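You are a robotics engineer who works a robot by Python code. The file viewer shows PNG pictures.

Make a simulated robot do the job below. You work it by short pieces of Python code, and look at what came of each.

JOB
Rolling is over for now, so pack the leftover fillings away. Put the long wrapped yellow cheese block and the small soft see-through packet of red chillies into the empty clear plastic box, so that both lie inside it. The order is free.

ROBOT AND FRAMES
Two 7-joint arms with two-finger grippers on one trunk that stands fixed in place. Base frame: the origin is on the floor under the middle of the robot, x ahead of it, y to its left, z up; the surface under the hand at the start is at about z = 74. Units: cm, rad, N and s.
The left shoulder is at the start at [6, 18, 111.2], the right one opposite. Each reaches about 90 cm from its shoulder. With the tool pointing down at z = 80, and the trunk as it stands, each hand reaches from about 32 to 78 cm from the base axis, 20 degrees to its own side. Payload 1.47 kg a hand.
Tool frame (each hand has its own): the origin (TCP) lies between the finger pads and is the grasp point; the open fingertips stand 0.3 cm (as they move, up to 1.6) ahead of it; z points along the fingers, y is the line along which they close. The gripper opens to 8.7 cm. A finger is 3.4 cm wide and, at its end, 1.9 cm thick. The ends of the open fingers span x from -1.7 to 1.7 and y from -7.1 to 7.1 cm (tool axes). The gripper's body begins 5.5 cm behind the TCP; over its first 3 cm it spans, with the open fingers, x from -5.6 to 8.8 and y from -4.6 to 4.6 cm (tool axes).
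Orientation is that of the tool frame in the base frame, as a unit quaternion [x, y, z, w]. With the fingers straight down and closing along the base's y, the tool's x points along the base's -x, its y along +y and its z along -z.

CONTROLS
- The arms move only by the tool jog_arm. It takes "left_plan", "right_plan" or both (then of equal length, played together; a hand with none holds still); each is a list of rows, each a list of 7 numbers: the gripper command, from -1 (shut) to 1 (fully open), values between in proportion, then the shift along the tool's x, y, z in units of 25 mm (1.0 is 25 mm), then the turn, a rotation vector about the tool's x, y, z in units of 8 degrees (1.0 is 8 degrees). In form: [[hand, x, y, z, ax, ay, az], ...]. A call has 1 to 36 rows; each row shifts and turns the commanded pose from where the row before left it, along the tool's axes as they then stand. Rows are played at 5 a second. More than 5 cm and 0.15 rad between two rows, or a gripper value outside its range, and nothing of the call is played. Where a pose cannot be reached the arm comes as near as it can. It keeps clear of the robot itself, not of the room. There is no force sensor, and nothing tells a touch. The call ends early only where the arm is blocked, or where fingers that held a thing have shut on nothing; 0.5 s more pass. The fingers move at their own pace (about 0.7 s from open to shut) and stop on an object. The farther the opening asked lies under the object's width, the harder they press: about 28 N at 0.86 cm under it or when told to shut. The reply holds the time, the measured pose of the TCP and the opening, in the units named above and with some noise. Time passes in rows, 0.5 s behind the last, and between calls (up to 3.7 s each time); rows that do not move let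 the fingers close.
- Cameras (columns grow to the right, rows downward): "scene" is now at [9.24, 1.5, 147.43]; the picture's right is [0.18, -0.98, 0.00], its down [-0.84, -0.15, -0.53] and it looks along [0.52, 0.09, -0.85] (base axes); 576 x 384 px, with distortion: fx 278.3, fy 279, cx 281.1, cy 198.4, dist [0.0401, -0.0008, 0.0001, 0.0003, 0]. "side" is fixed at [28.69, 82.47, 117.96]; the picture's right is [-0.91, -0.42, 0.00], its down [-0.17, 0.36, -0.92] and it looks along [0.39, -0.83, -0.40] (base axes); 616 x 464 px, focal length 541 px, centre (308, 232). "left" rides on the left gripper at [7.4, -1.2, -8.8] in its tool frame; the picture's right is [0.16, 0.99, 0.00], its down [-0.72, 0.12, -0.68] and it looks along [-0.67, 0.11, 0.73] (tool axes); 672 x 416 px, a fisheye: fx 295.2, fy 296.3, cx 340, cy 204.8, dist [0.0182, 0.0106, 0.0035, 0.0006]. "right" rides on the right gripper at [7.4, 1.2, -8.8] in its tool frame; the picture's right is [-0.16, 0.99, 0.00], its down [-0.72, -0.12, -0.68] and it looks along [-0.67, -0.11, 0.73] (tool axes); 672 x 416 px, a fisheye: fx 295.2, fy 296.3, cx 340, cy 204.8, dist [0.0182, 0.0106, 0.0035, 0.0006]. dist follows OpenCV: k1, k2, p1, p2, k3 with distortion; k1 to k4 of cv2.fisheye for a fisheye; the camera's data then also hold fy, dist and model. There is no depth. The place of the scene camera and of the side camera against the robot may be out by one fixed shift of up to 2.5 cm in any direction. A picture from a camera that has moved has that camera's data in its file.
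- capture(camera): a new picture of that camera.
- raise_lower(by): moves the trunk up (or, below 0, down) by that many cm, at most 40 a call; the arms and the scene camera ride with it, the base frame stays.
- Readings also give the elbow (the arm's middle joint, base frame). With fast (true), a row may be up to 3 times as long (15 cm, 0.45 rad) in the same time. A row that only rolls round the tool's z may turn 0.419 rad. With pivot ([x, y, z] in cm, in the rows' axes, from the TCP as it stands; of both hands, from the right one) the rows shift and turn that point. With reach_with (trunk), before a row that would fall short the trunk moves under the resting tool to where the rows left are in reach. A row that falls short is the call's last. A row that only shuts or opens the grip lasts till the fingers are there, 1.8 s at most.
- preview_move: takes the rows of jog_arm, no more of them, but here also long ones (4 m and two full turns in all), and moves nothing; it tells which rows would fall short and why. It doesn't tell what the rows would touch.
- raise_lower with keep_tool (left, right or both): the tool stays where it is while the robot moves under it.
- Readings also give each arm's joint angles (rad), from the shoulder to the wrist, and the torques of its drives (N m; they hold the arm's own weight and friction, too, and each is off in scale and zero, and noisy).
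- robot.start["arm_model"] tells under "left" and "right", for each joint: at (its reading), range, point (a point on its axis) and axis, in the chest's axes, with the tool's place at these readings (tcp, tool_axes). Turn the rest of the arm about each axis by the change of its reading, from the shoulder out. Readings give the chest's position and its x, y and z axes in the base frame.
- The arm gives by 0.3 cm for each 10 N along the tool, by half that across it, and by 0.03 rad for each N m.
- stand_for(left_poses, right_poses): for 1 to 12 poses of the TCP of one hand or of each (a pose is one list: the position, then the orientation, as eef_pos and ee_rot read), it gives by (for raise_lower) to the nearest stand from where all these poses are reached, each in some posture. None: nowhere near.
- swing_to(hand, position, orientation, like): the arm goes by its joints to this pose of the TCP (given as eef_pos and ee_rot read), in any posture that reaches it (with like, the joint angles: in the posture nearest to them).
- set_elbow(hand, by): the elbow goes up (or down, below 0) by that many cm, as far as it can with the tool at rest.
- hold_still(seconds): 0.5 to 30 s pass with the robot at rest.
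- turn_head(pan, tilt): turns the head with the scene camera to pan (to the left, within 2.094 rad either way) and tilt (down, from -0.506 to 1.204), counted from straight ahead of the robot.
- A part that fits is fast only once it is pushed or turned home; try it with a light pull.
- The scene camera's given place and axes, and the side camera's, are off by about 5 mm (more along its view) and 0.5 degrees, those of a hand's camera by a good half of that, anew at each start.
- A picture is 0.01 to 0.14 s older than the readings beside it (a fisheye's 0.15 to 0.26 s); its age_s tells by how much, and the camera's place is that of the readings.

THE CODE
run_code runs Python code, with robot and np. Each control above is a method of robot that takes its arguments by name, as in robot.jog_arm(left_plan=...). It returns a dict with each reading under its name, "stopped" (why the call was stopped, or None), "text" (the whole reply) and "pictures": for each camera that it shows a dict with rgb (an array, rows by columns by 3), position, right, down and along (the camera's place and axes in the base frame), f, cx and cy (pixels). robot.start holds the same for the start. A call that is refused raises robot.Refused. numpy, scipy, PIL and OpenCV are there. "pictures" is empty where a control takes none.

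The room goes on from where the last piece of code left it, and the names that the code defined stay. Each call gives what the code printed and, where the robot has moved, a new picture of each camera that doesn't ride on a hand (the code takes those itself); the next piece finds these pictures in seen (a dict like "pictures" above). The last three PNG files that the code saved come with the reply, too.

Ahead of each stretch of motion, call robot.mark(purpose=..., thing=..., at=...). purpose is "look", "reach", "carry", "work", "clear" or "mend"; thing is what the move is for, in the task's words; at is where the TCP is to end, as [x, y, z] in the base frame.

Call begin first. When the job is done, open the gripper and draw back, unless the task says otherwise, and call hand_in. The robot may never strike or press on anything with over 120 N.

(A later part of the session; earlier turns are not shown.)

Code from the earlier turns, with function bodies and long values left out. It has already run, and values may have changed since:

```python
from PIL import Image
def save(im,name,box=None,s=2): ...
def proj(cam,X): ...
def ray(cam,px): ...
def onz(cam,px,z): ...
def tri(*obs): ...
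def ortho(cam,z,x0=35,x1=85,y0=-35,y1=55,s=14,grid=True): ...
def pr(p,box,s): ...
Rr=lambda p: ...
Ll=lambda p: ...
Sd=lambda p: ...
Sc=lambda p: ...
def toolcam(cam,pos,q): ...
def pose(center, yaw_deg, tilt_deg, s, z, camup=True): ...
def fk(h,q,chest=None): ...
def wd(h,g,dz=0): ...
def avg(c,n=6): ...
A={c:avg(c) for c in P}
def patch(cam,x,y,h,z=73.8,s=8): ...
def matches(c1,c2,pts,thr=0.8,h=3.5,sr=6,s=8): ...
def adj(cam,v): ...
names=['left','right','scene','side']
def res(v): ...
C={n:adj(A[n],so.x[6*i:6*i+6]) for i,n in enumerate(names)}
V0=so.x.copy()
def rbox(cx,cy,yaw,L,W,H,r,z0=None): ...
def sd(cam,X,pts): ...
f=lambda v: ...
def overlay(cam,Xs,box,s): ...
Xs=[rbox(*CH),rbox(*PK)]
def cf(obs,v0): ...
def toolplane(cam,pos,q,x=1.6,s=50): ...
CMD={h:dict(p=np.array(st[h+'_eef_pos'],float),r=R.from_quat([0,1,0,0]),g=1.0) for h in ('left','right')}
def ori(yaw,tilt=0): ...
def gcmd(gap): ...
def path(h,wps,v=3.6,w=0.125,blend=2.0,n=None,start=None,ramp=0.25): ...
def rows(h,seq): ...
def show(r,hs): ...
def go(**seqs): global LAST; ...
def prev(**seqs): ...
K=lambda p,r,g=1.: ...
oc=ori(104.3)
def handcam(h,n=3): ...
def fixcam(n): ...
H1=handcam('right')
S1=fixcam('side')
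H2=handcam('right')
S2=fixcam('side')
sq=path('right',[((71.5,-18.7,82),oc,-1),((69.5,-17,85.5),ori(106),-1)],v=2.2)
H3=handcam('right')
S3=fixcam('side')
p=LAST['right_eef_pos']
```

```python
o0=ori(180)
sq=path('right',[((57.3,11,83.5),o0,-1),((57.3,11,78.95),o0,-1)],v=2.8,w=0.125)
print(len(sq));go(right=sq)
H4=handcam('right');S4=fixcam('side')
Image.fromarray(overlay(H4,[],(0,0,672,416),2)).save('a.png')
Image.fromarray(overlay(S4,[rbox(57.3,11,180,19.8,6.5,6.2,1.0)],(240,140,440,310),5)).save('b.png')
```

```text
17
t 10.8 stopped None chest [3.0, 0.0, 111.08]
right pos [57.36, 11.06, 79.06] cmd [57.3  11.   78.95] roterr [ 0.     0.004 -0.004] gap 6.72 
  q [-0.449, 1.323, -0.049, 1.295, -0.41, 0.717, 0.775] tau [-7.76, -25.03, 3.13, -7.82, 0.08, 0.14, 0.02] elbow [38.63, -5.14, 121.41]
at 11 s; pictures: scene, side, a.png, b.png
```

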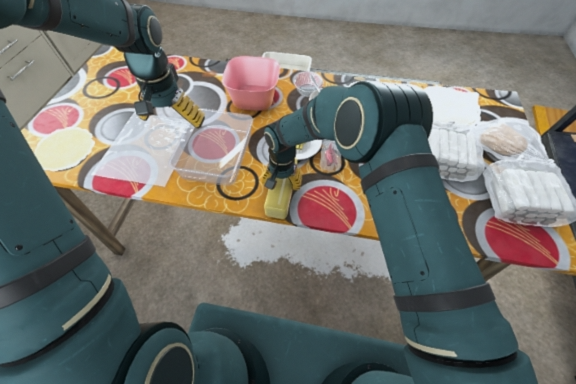

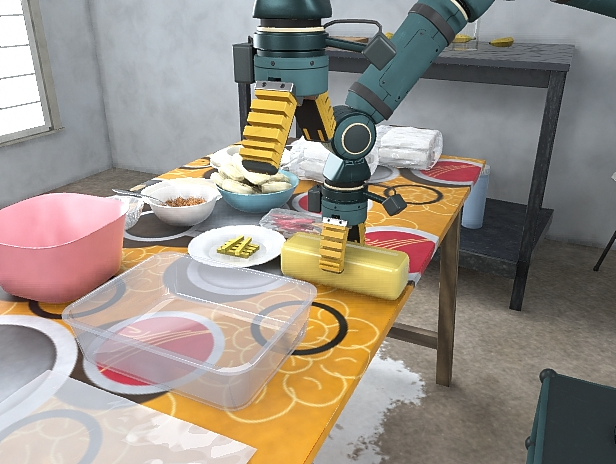

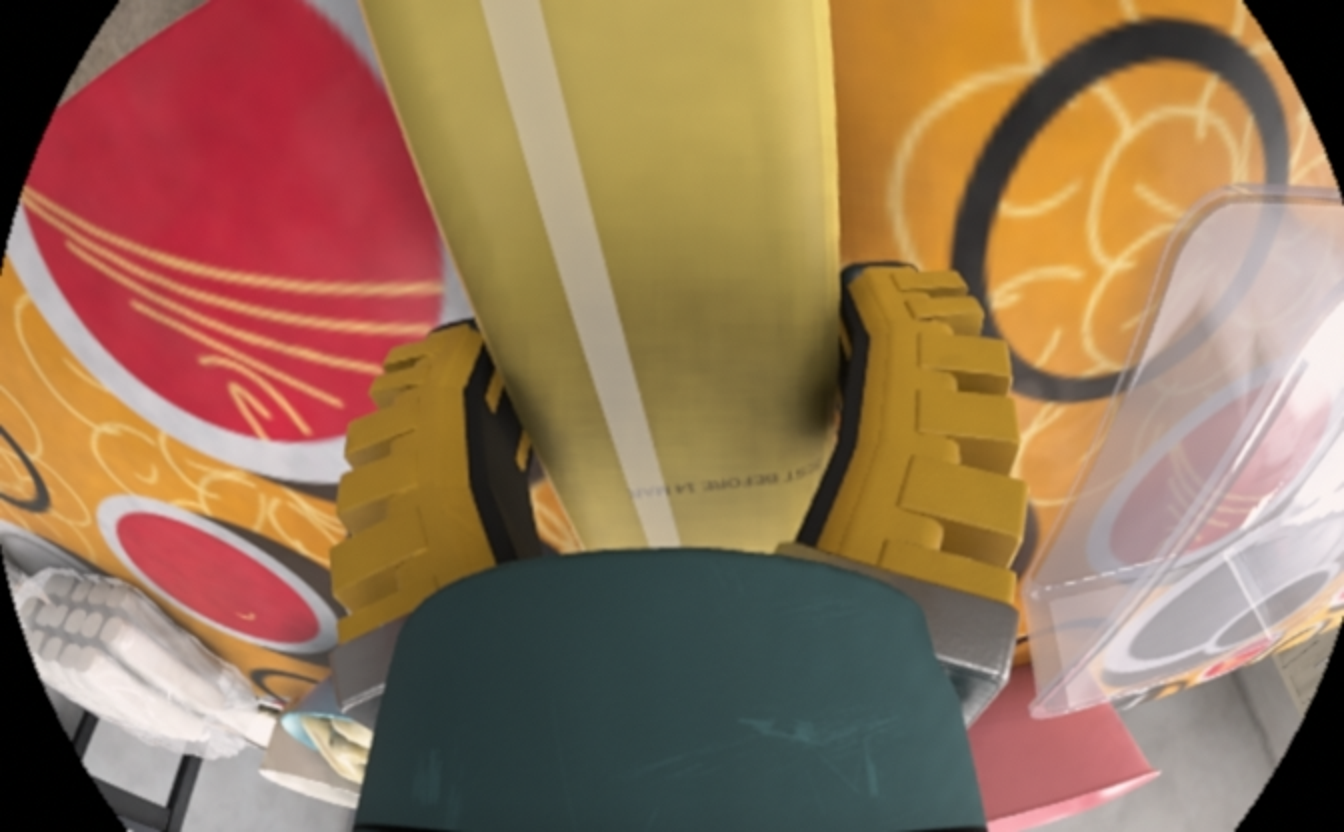

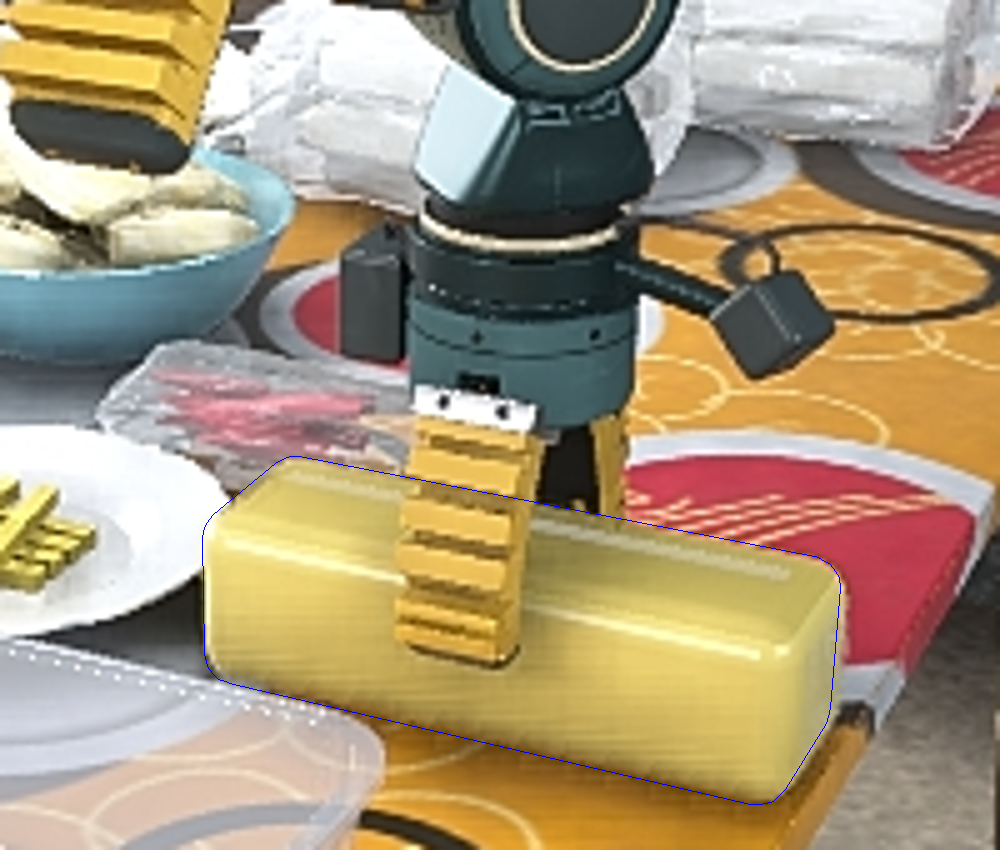

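```python
robot.mark(purpose='clear',thing='cheese block',at=[52,-26,98])
sq=[K((57.3,11,78.9),o0,gcmd(7.6))]*3
sq+=path('right',[((57.3,11,86),o0,1),((52,-26,98),o0,1)],v=4.3,start=sq[-1])
print(len(sq));go(right=sq)
S5=fixcam('side');N5=fixcam('scene')
Image.fromarray(np.hstack([toolplane(H1,[71.66,-18.84,84.45],oc.as_quat(),s=40),toolplane(H4,[57.36,11.06,79.06],o0.as_quat(),s=40)])).save('a.png')
Image.fromarray(overlay(N5,[rbox(57.3,11,180,19.8,6.5,6.2,1.0),Xs[1]],(160,100,380,240),6)).save('b.png')
```

```text
18
t 15.1 stopped None chest [3.11, 0.01, 111.3]
right pos [51.98, -25.9, 98.0] cmd [ 52. -26.  98.] roterr [0.002 0.002 0.002] gap 8.67 
  q [0.047, 0.494, -0.091, 1.892, -0.443, 0.764, 0.197] tau [-5.02, -14.77, 3.12, -6.42, -0.05, -0.06, 0.0] elbow [26.44, -29.8, 139.07]
at 15 s; pictures: scene, side, a.png, b.png
```

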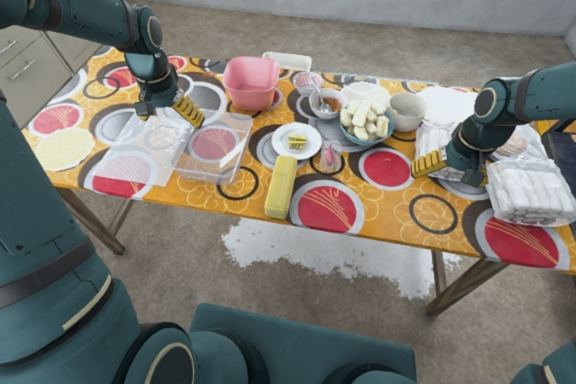

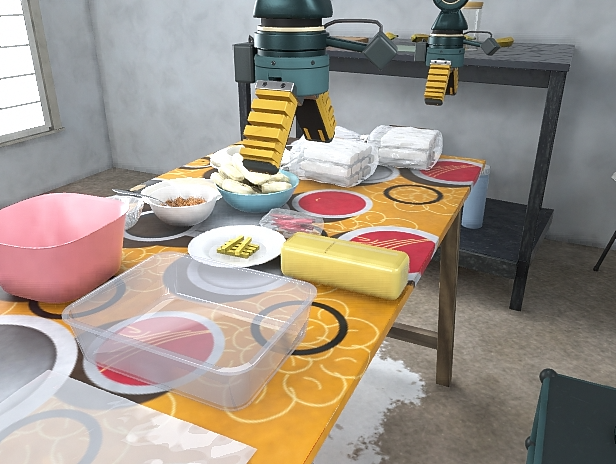

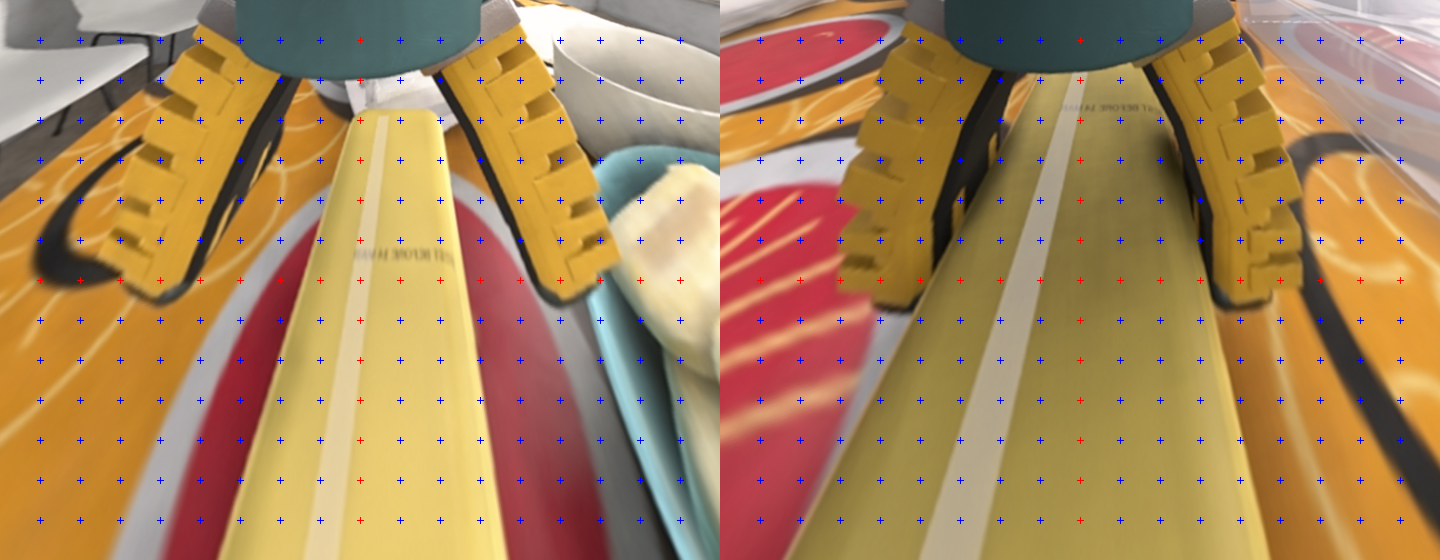

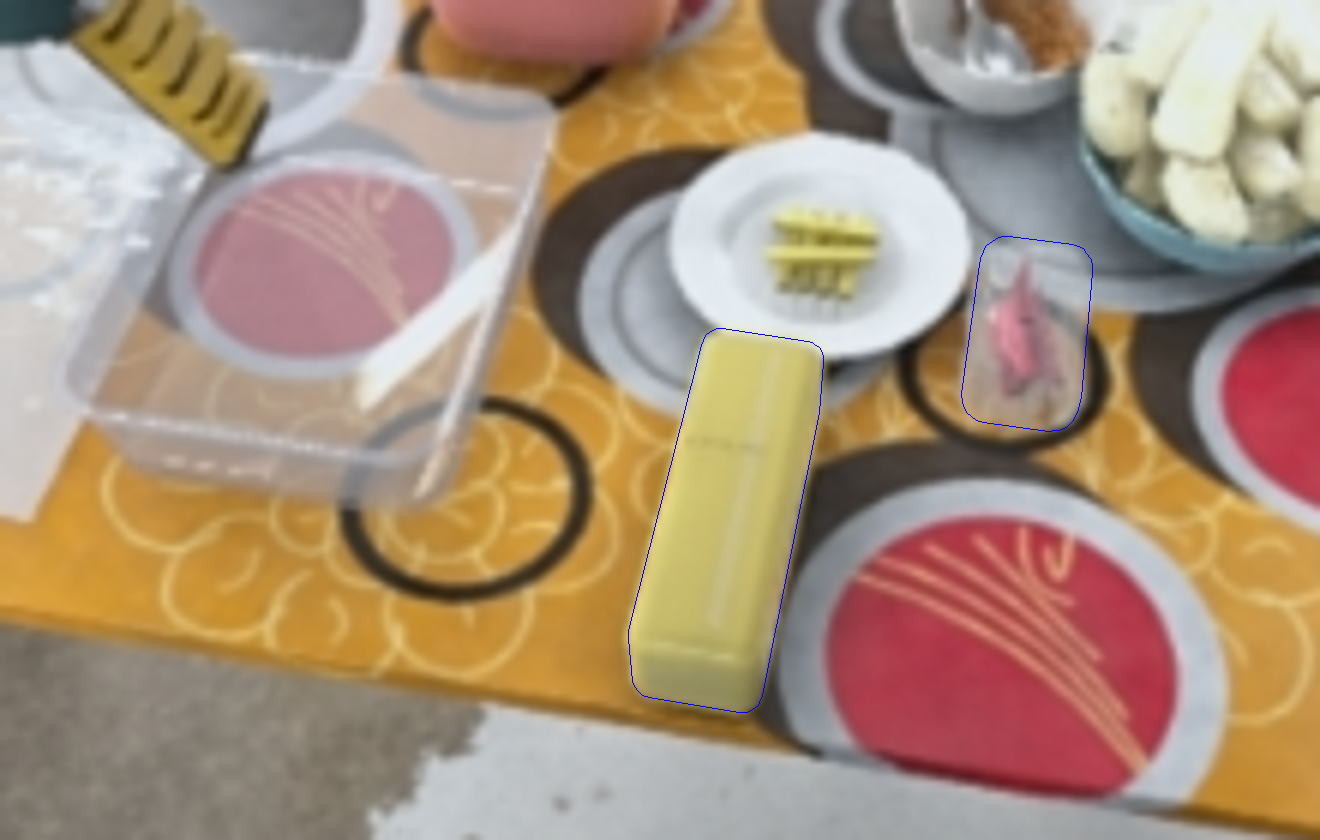

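```python
op=ori(183,15);ax=op.as_matrix()[:,2];GP=np.array([72.0,-3.0,76.5])
robot.mark(purpose='reach',thing='packet of red chillies',at=list(GP))
sq=path('left',[(GP-13*ax,op,gcmd(6.5)),(GP-6.5*ax,op,gcmd(6.5))],v=4.2)
print(len(sq));prev(left=sq);go(left=sq)
H5=handcam('left');S6=fixcam('side');N6=fixcam('scene')
Image.fromarray(overlay(H5,[Xs[1]],(0,0,672,416),2)).save('a.png')
Image.fromarray(np.hstack([ortho(H5,76,63,83,-12,8,28),toolplane(H5,LAST['left_eef_pos'],LAST['left_ee_rot'],s=40)])).save('b.png')
```

```text
16
every row is in reach
t 18.8 stopped None chest [3.11, 0.01, 111.3]
left pos [70.51, -2.87, 82.85] cmd [70.32 -3.09 82.78] roterr [0.001 0.003 0.   ] gap 6.73 
  q [-0.363, 1.321, -0.18, 1.079, -0.421, 0.651, 0.661] tau [-7.31, -25.72, 1.99, -6.61, -0.1, -0.4, -0.03] elbow [39.69, 8.61, 120.35]
at 19 s; pictures: scene, side, a.png, b.png
```

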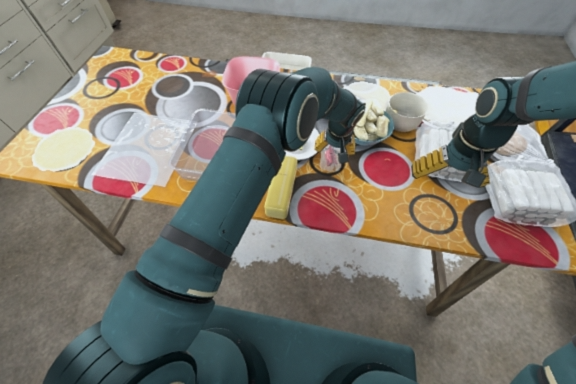

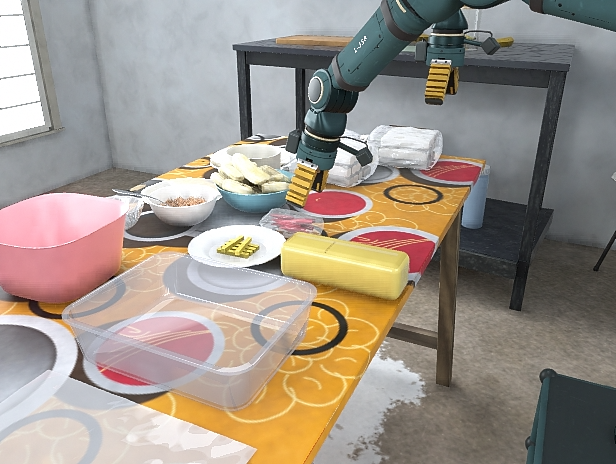

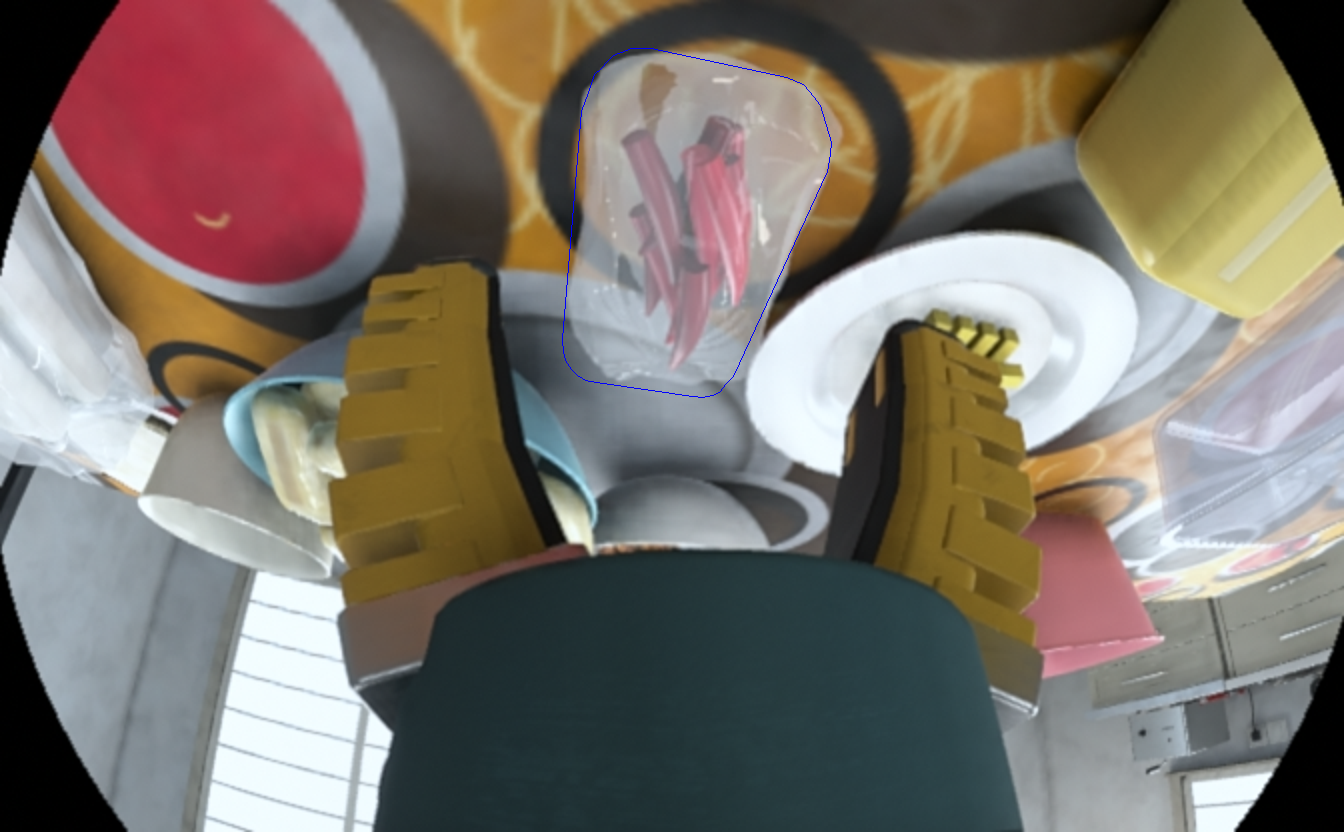

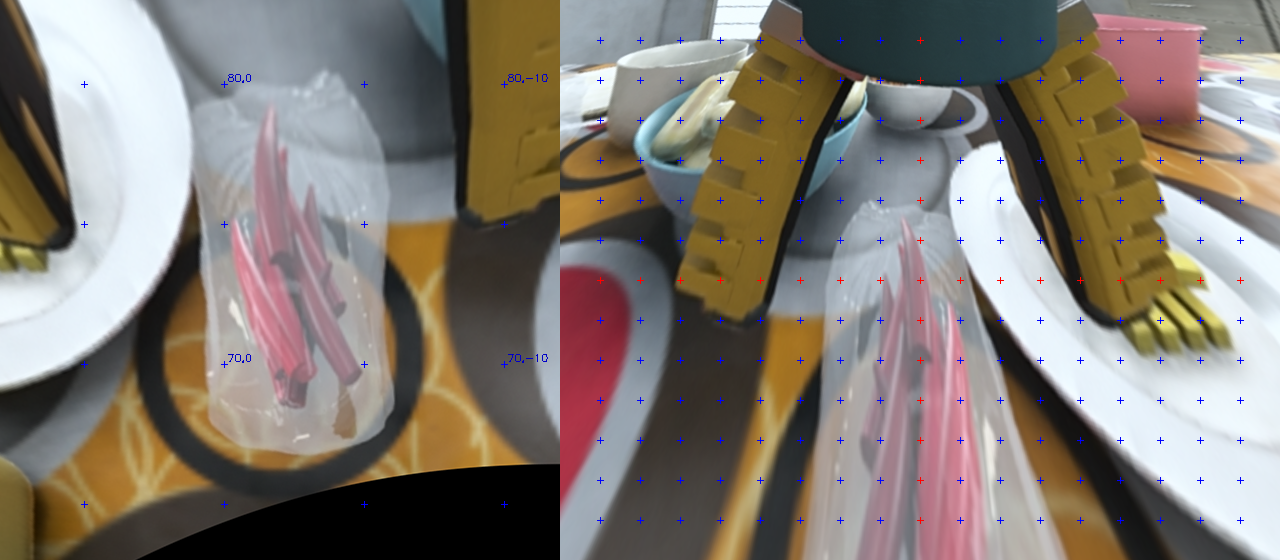

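```python
GP=np.array([71.3,-3.05,76.4])
sq=path('left',[(GP,op,gcmd(6.1))],v=1.9)
sq+=[K(GP,op,gcmd(5.0))]
go(left=sq)
H6=handcam('left');S7=fixcam('side')
Image.fromarray(overlay(H6,[],(0,0,672,416),2)).save('a.png')
Image.fromarray(overlay(S7,[],(170,140,370,290),5)).save('b.png')
```

```text
t 21.0 stopped None chest [3.1, 0.01, 111.3]
left pos [71.3, -2.84, 76.51] cmd [71.3  -3.05 76.4 ] roterr [ 0.003 -0.003  0.001] gap 5.25 
  q [-0.318, 1.482, -0.183, 0.922, -0.419, 0.63, 0.648] tau [-8.02, -25.56, 1.3, -6.23, -0.1, -0.08, -0.02] elbow [40.99, 7.71, 114.34]
at 21 s; pictures: scene, side, a.png, b.png
```

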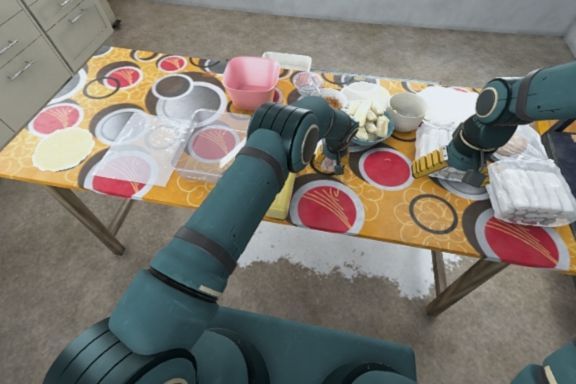

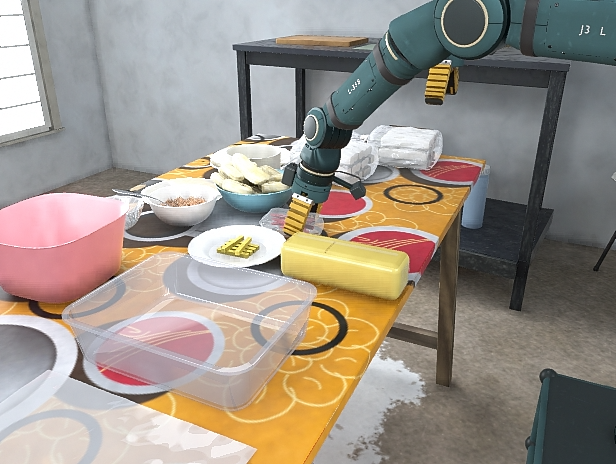

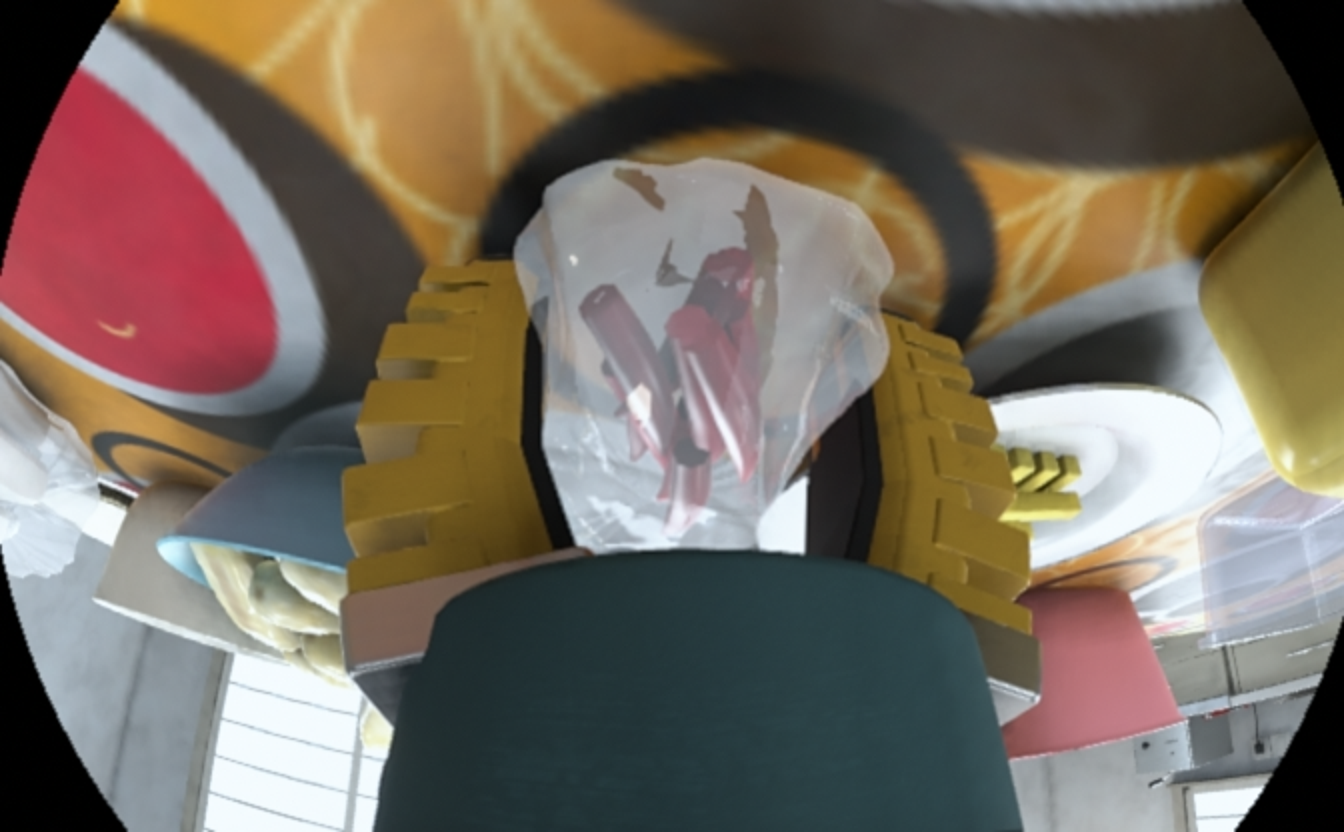

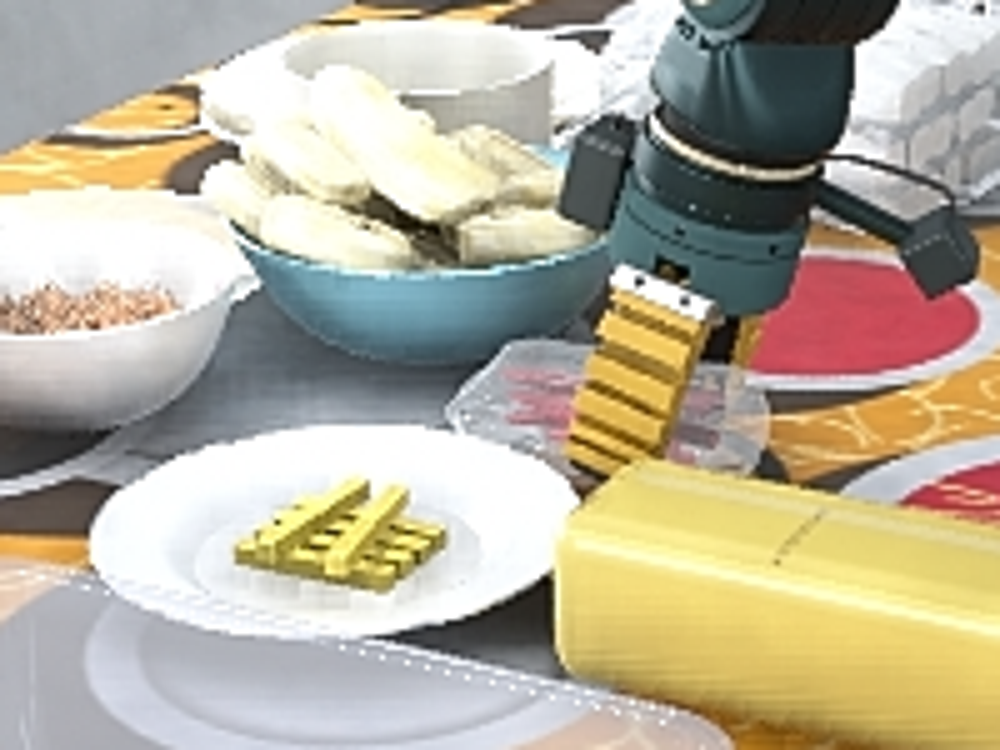

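```python
go(left=[K(GP,op,gcmd(4.0))])
H7=handcam('left');S7=fixcam('side')
Image.fromarray(overlay(H7,[],(0,0,672,416),2)).save('a.png')
Image.fromarray(np.hstack([toolplane(h,LAST['left_eef_pos'],LAST['left_ee_rot'],s=40) for h in (H6,H7)])).save('b.png')
Image.fromarray(overlay(S7,[],(170,140,370,290),5)).save('c.png')
```

```text
t 21.8 stopped None chest [3.09, 0.01, 111.3]
left pos [71.31, -2.86, 76.53] cmd [71.3  -3.05 76.4 ] roterr [ 0.003 -0.003  0.001] gap 4.37 
  q [-0.318, 1.482, -0.183, 0.922, -0.419, 0.63, 0.648] tau [-6.9, -24.63, 1.27, -6.31, -0.05, -0.21, 0.14] elbow [40.99, 7.71, 114.34]
at 22 s; pictures: scene, side, a.png, b.png, c.png
```

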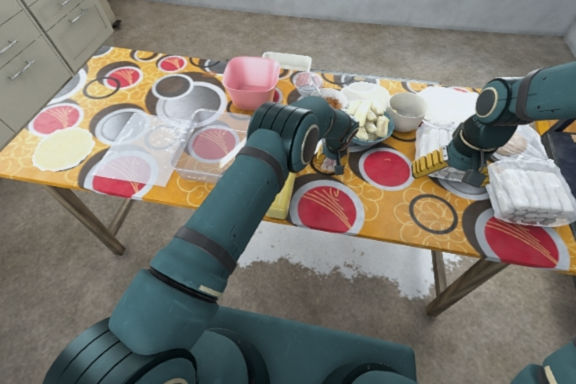

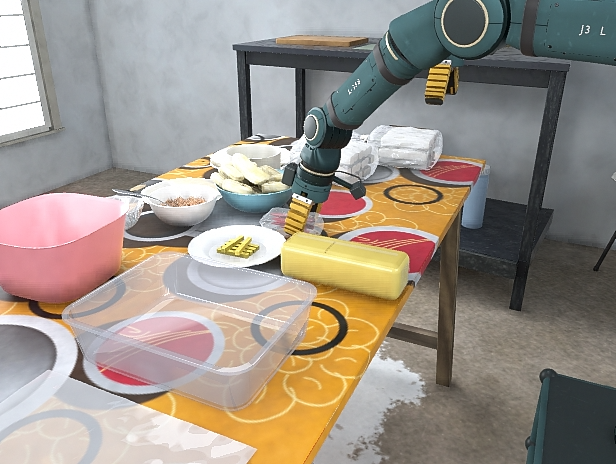

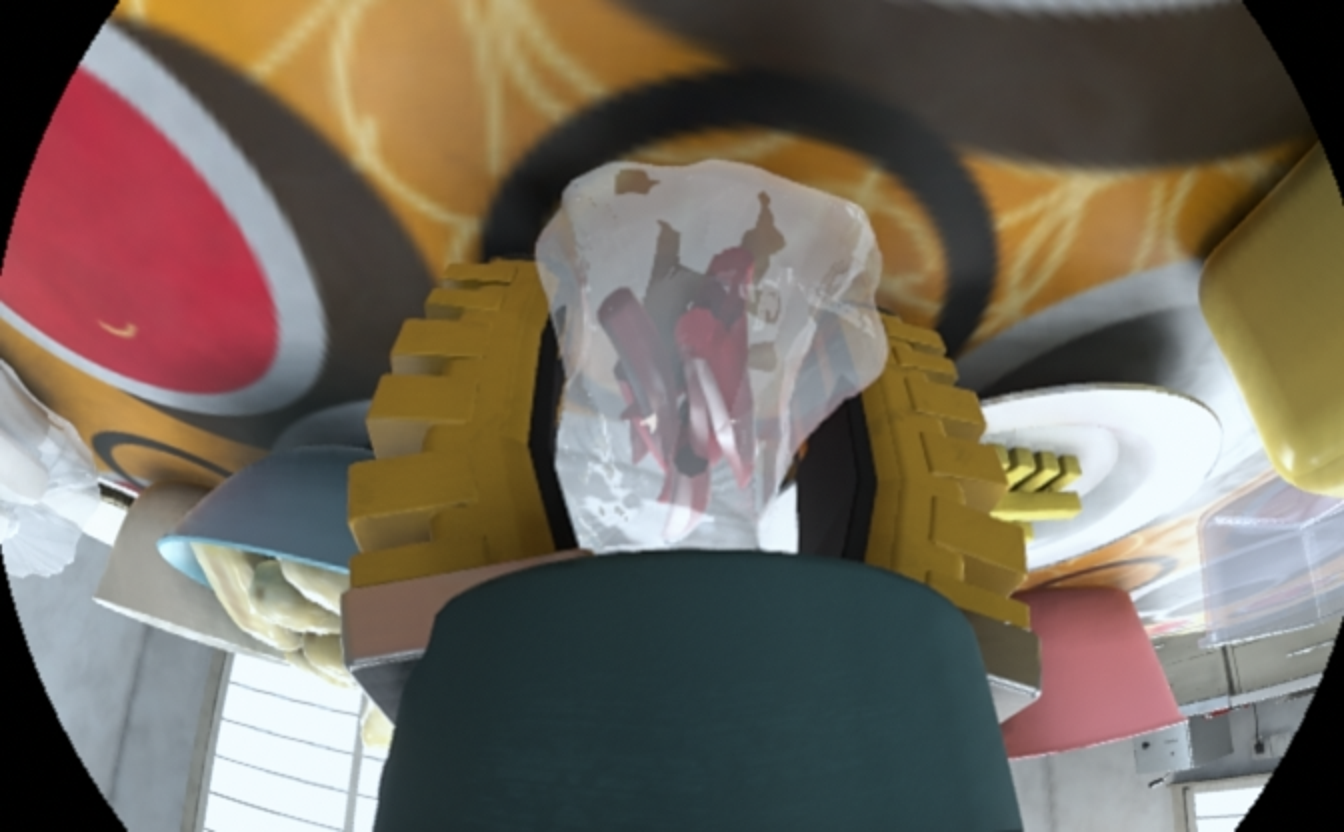

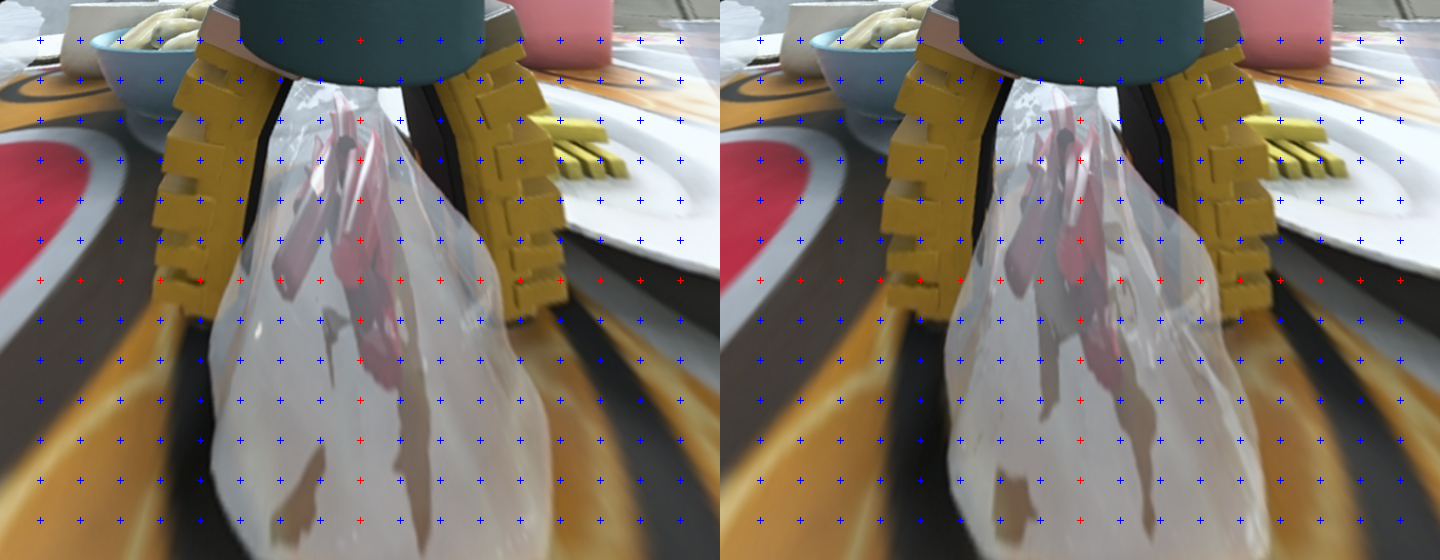

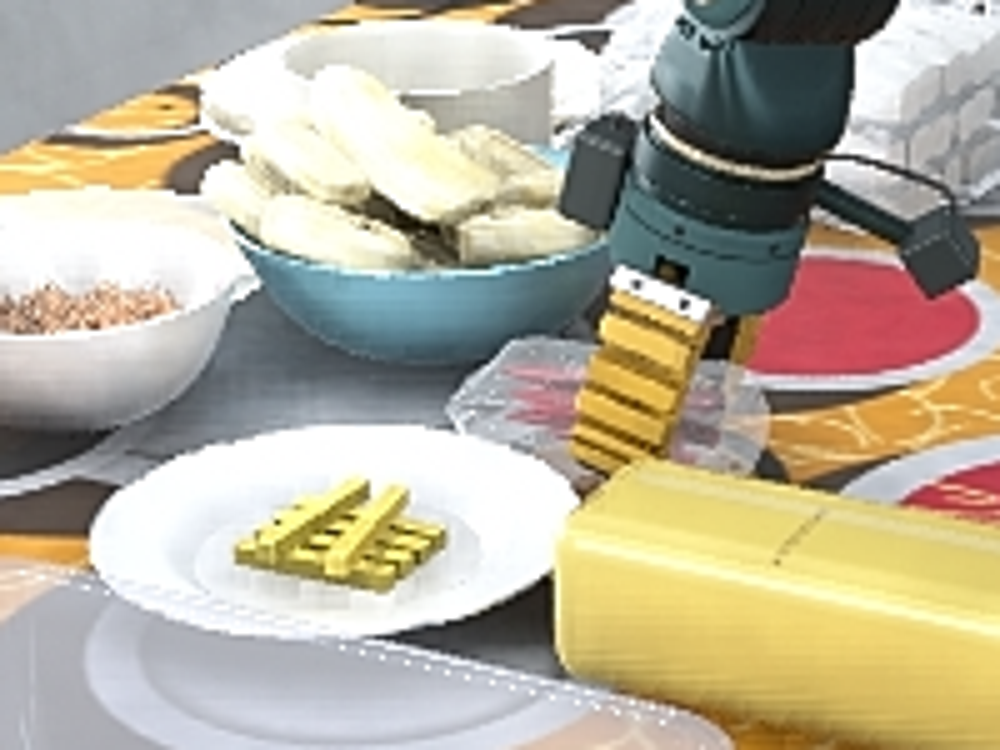

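```python
robot.mark(purpose='carry',thing='packet of red chillies',at=[66.5,38.7,76.8])
gp=gcmd(3.6);CMD['left']['g']=gp
sq=path('left',[(GP+[-0.7,0,4.5],op,gp),((70,0,86),op,gp)],v=2.6)
go(left=sq)
H8=handcam('left');S8=fixcam('side')
Image.fromarray(overlay(H8,[],(0,0,672,416),2)).save('a.png')
Image.fromarray(overlay(S8,[],(170,110,370,290),5)).save('b.png')
N8=fixcam('scene')
Image.fromarray(np.hstack([ortho(c,74.3,52,86,22,49,18) for c in (C['left'],N8,S8)])).save('c.png')
```

```text
t 23.5 stopped None chest [3.12, 0.01, 111.3]
left pos [70.21, 0.12, 86.0] cmd [70.  0. 86.] roterr [ 0.003 -0.003  0.001] gap 3.97 
  q [-0.351, 1.211, -0.194, 1.189, -0.415, 0.63, 0.627] tau [-8.63, -24.92, 1.77, -7.19, -0.02, -0.27, -0.02] elbow [39.49, 10.35, 123.97]
at 23 s; pictures: scene, side, a.png, b.png, c.png
```

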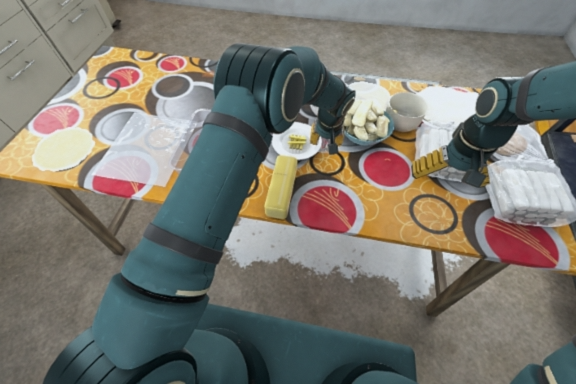

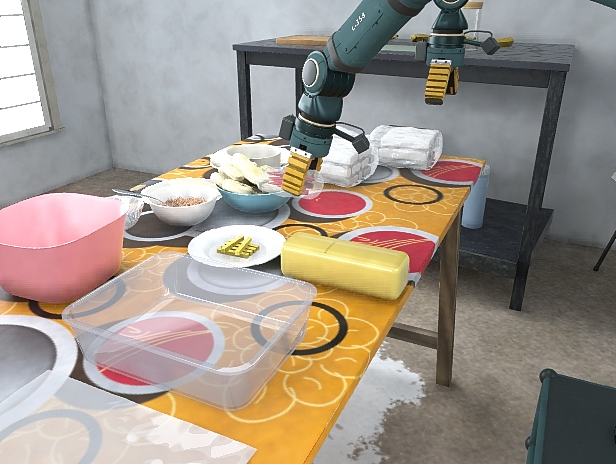

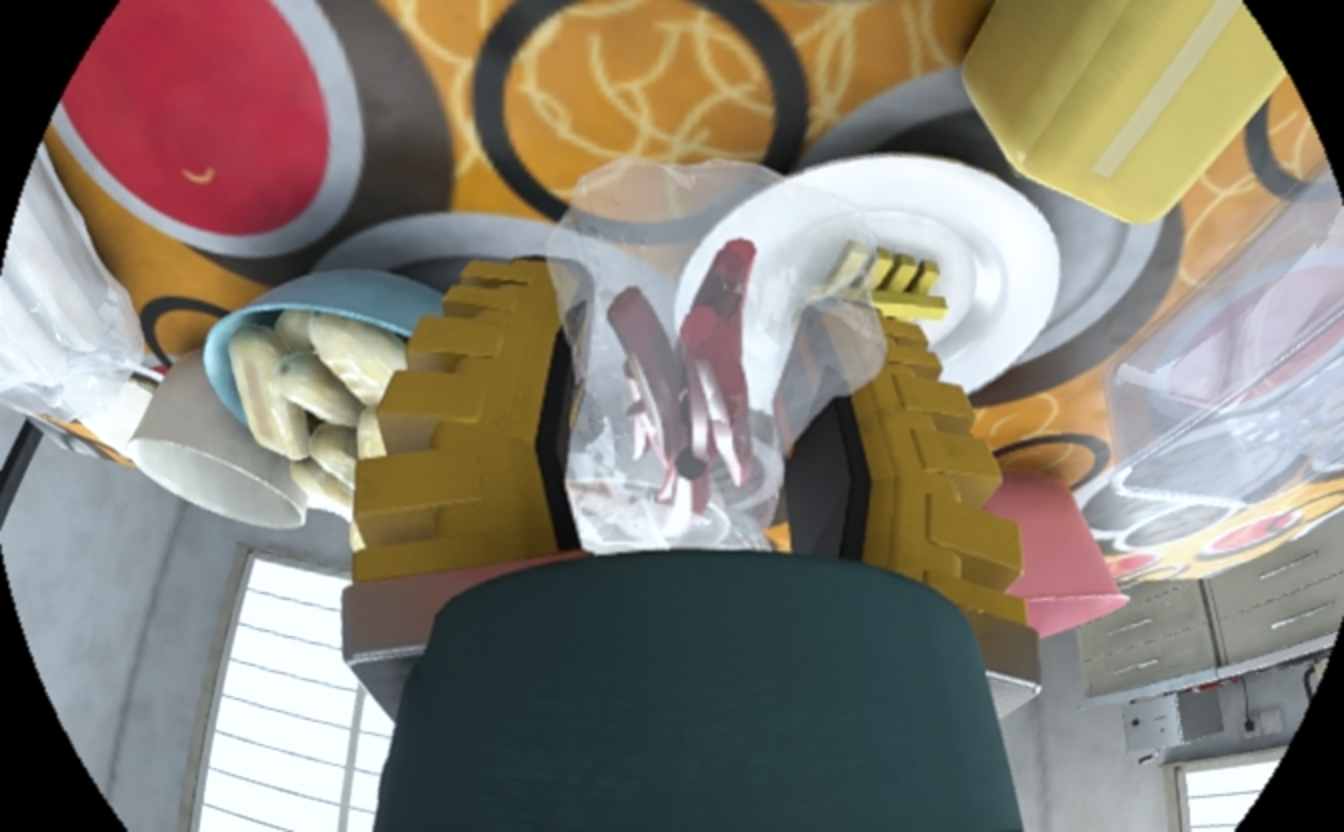

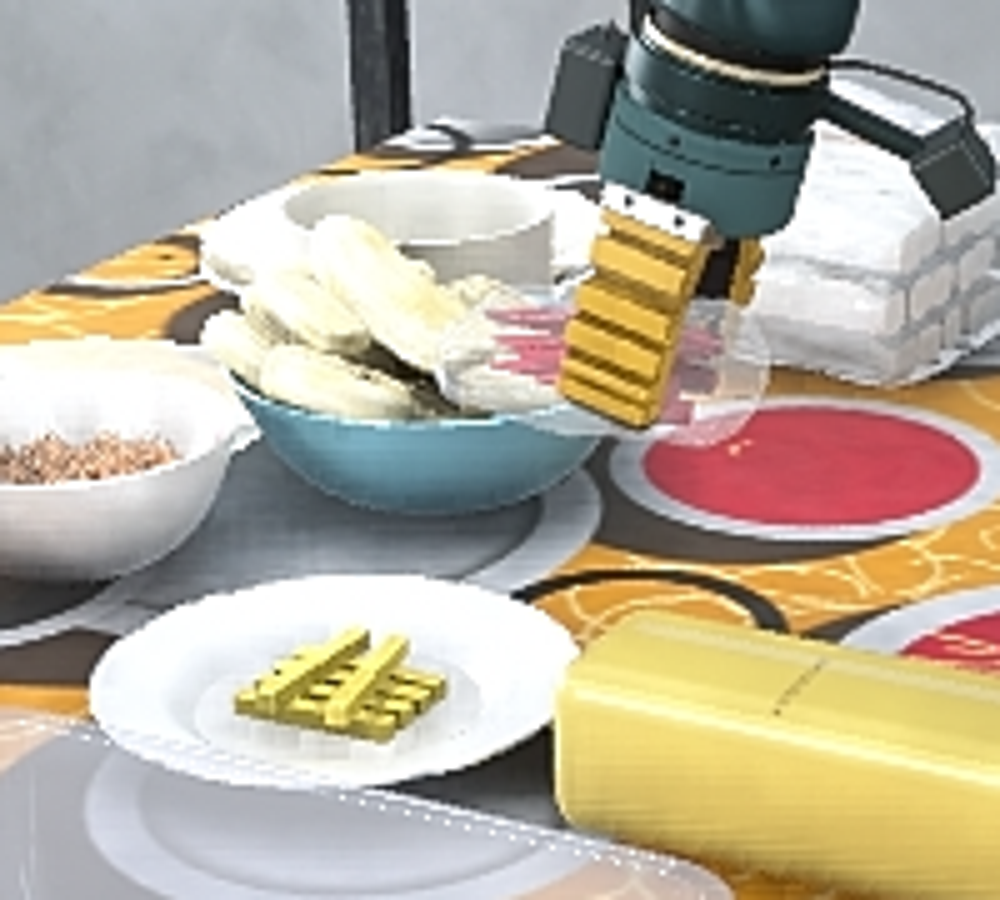

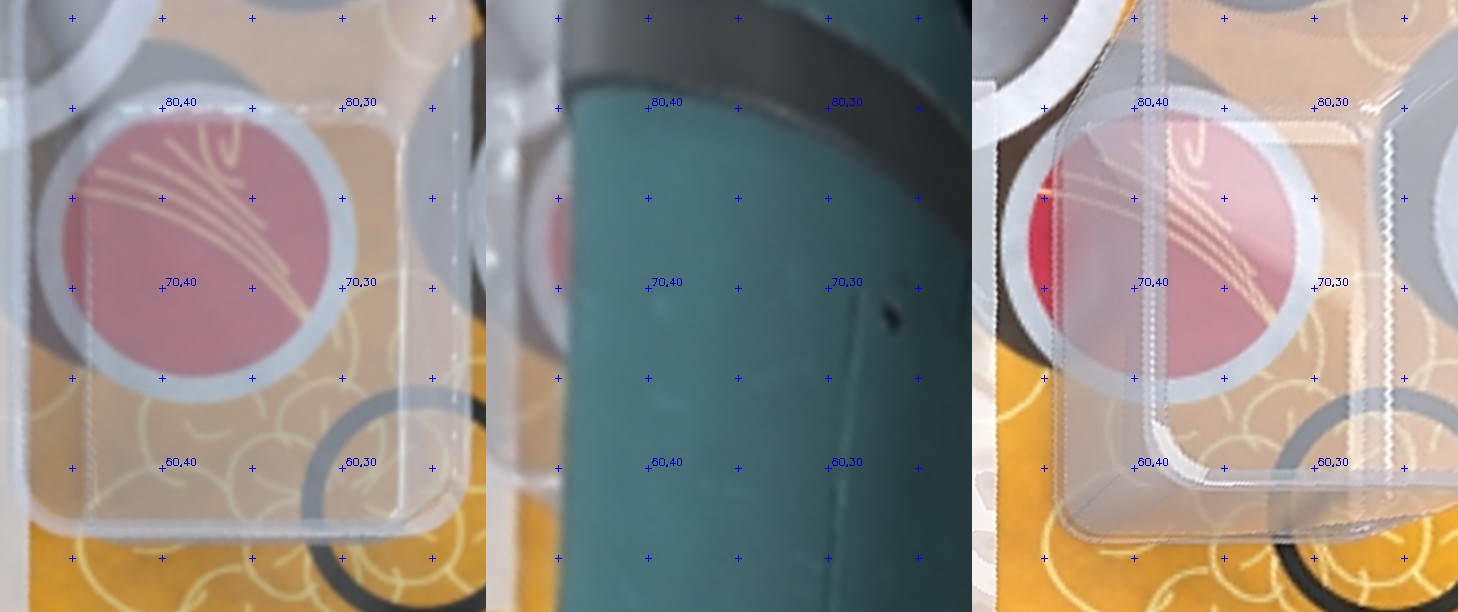

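```python
ob=ori(180,15);PP=np.array([68,38.6,76.7])
robot.mark(purpose='carry',thing='packet of red chillies',at=list(PP))
sq=path('left',[((67.5,38.4,87),ob,gp),(PP,ob,gp)],v=3.6)
print(len(sq),np.round([s['p'] for s in sq[-9:]],1));go(left=sq)
H9=handcam('left');S9=fixcam('side')
Image.fromarray(overlay(H9,[],(0,0,672,416),2)).save('a.png')
Image.fromarray(overlay(S9,[],(40,200,340,430),4)).save('b.png')
```

```text
19 [[68.1 29.5 86.8]
 [67.9 32.9 86.9]
 [67.7 36.2 86.8]
 [67.6 38.1 85.3]
 [67.7 38.5 82.4]
 [67.8 38.5 79.9]
 [67.9 38.6 78.1]
 [68.  38.6 77.1]
 [68.  38.6 76.7]]
t 27.6 stopped None chest [3.07, -0.01, 111.34]
left pos [68.22, 38.65, 76.92] cmd [68.  38.6 76.7] roterr [-0.    -0.005  0.   ] gap 4.04 
  q [0.421, 1.14, 0.016, 1.155, -0.454, 0.497, -0.101] tau [-6.34, -23.56, 2.44, -4.58, -0.11, -0.26, 0.06] elbow [37.74, 35.11, 117.58]
at 28 s; pictures: scene, side, a.png, b.png
```

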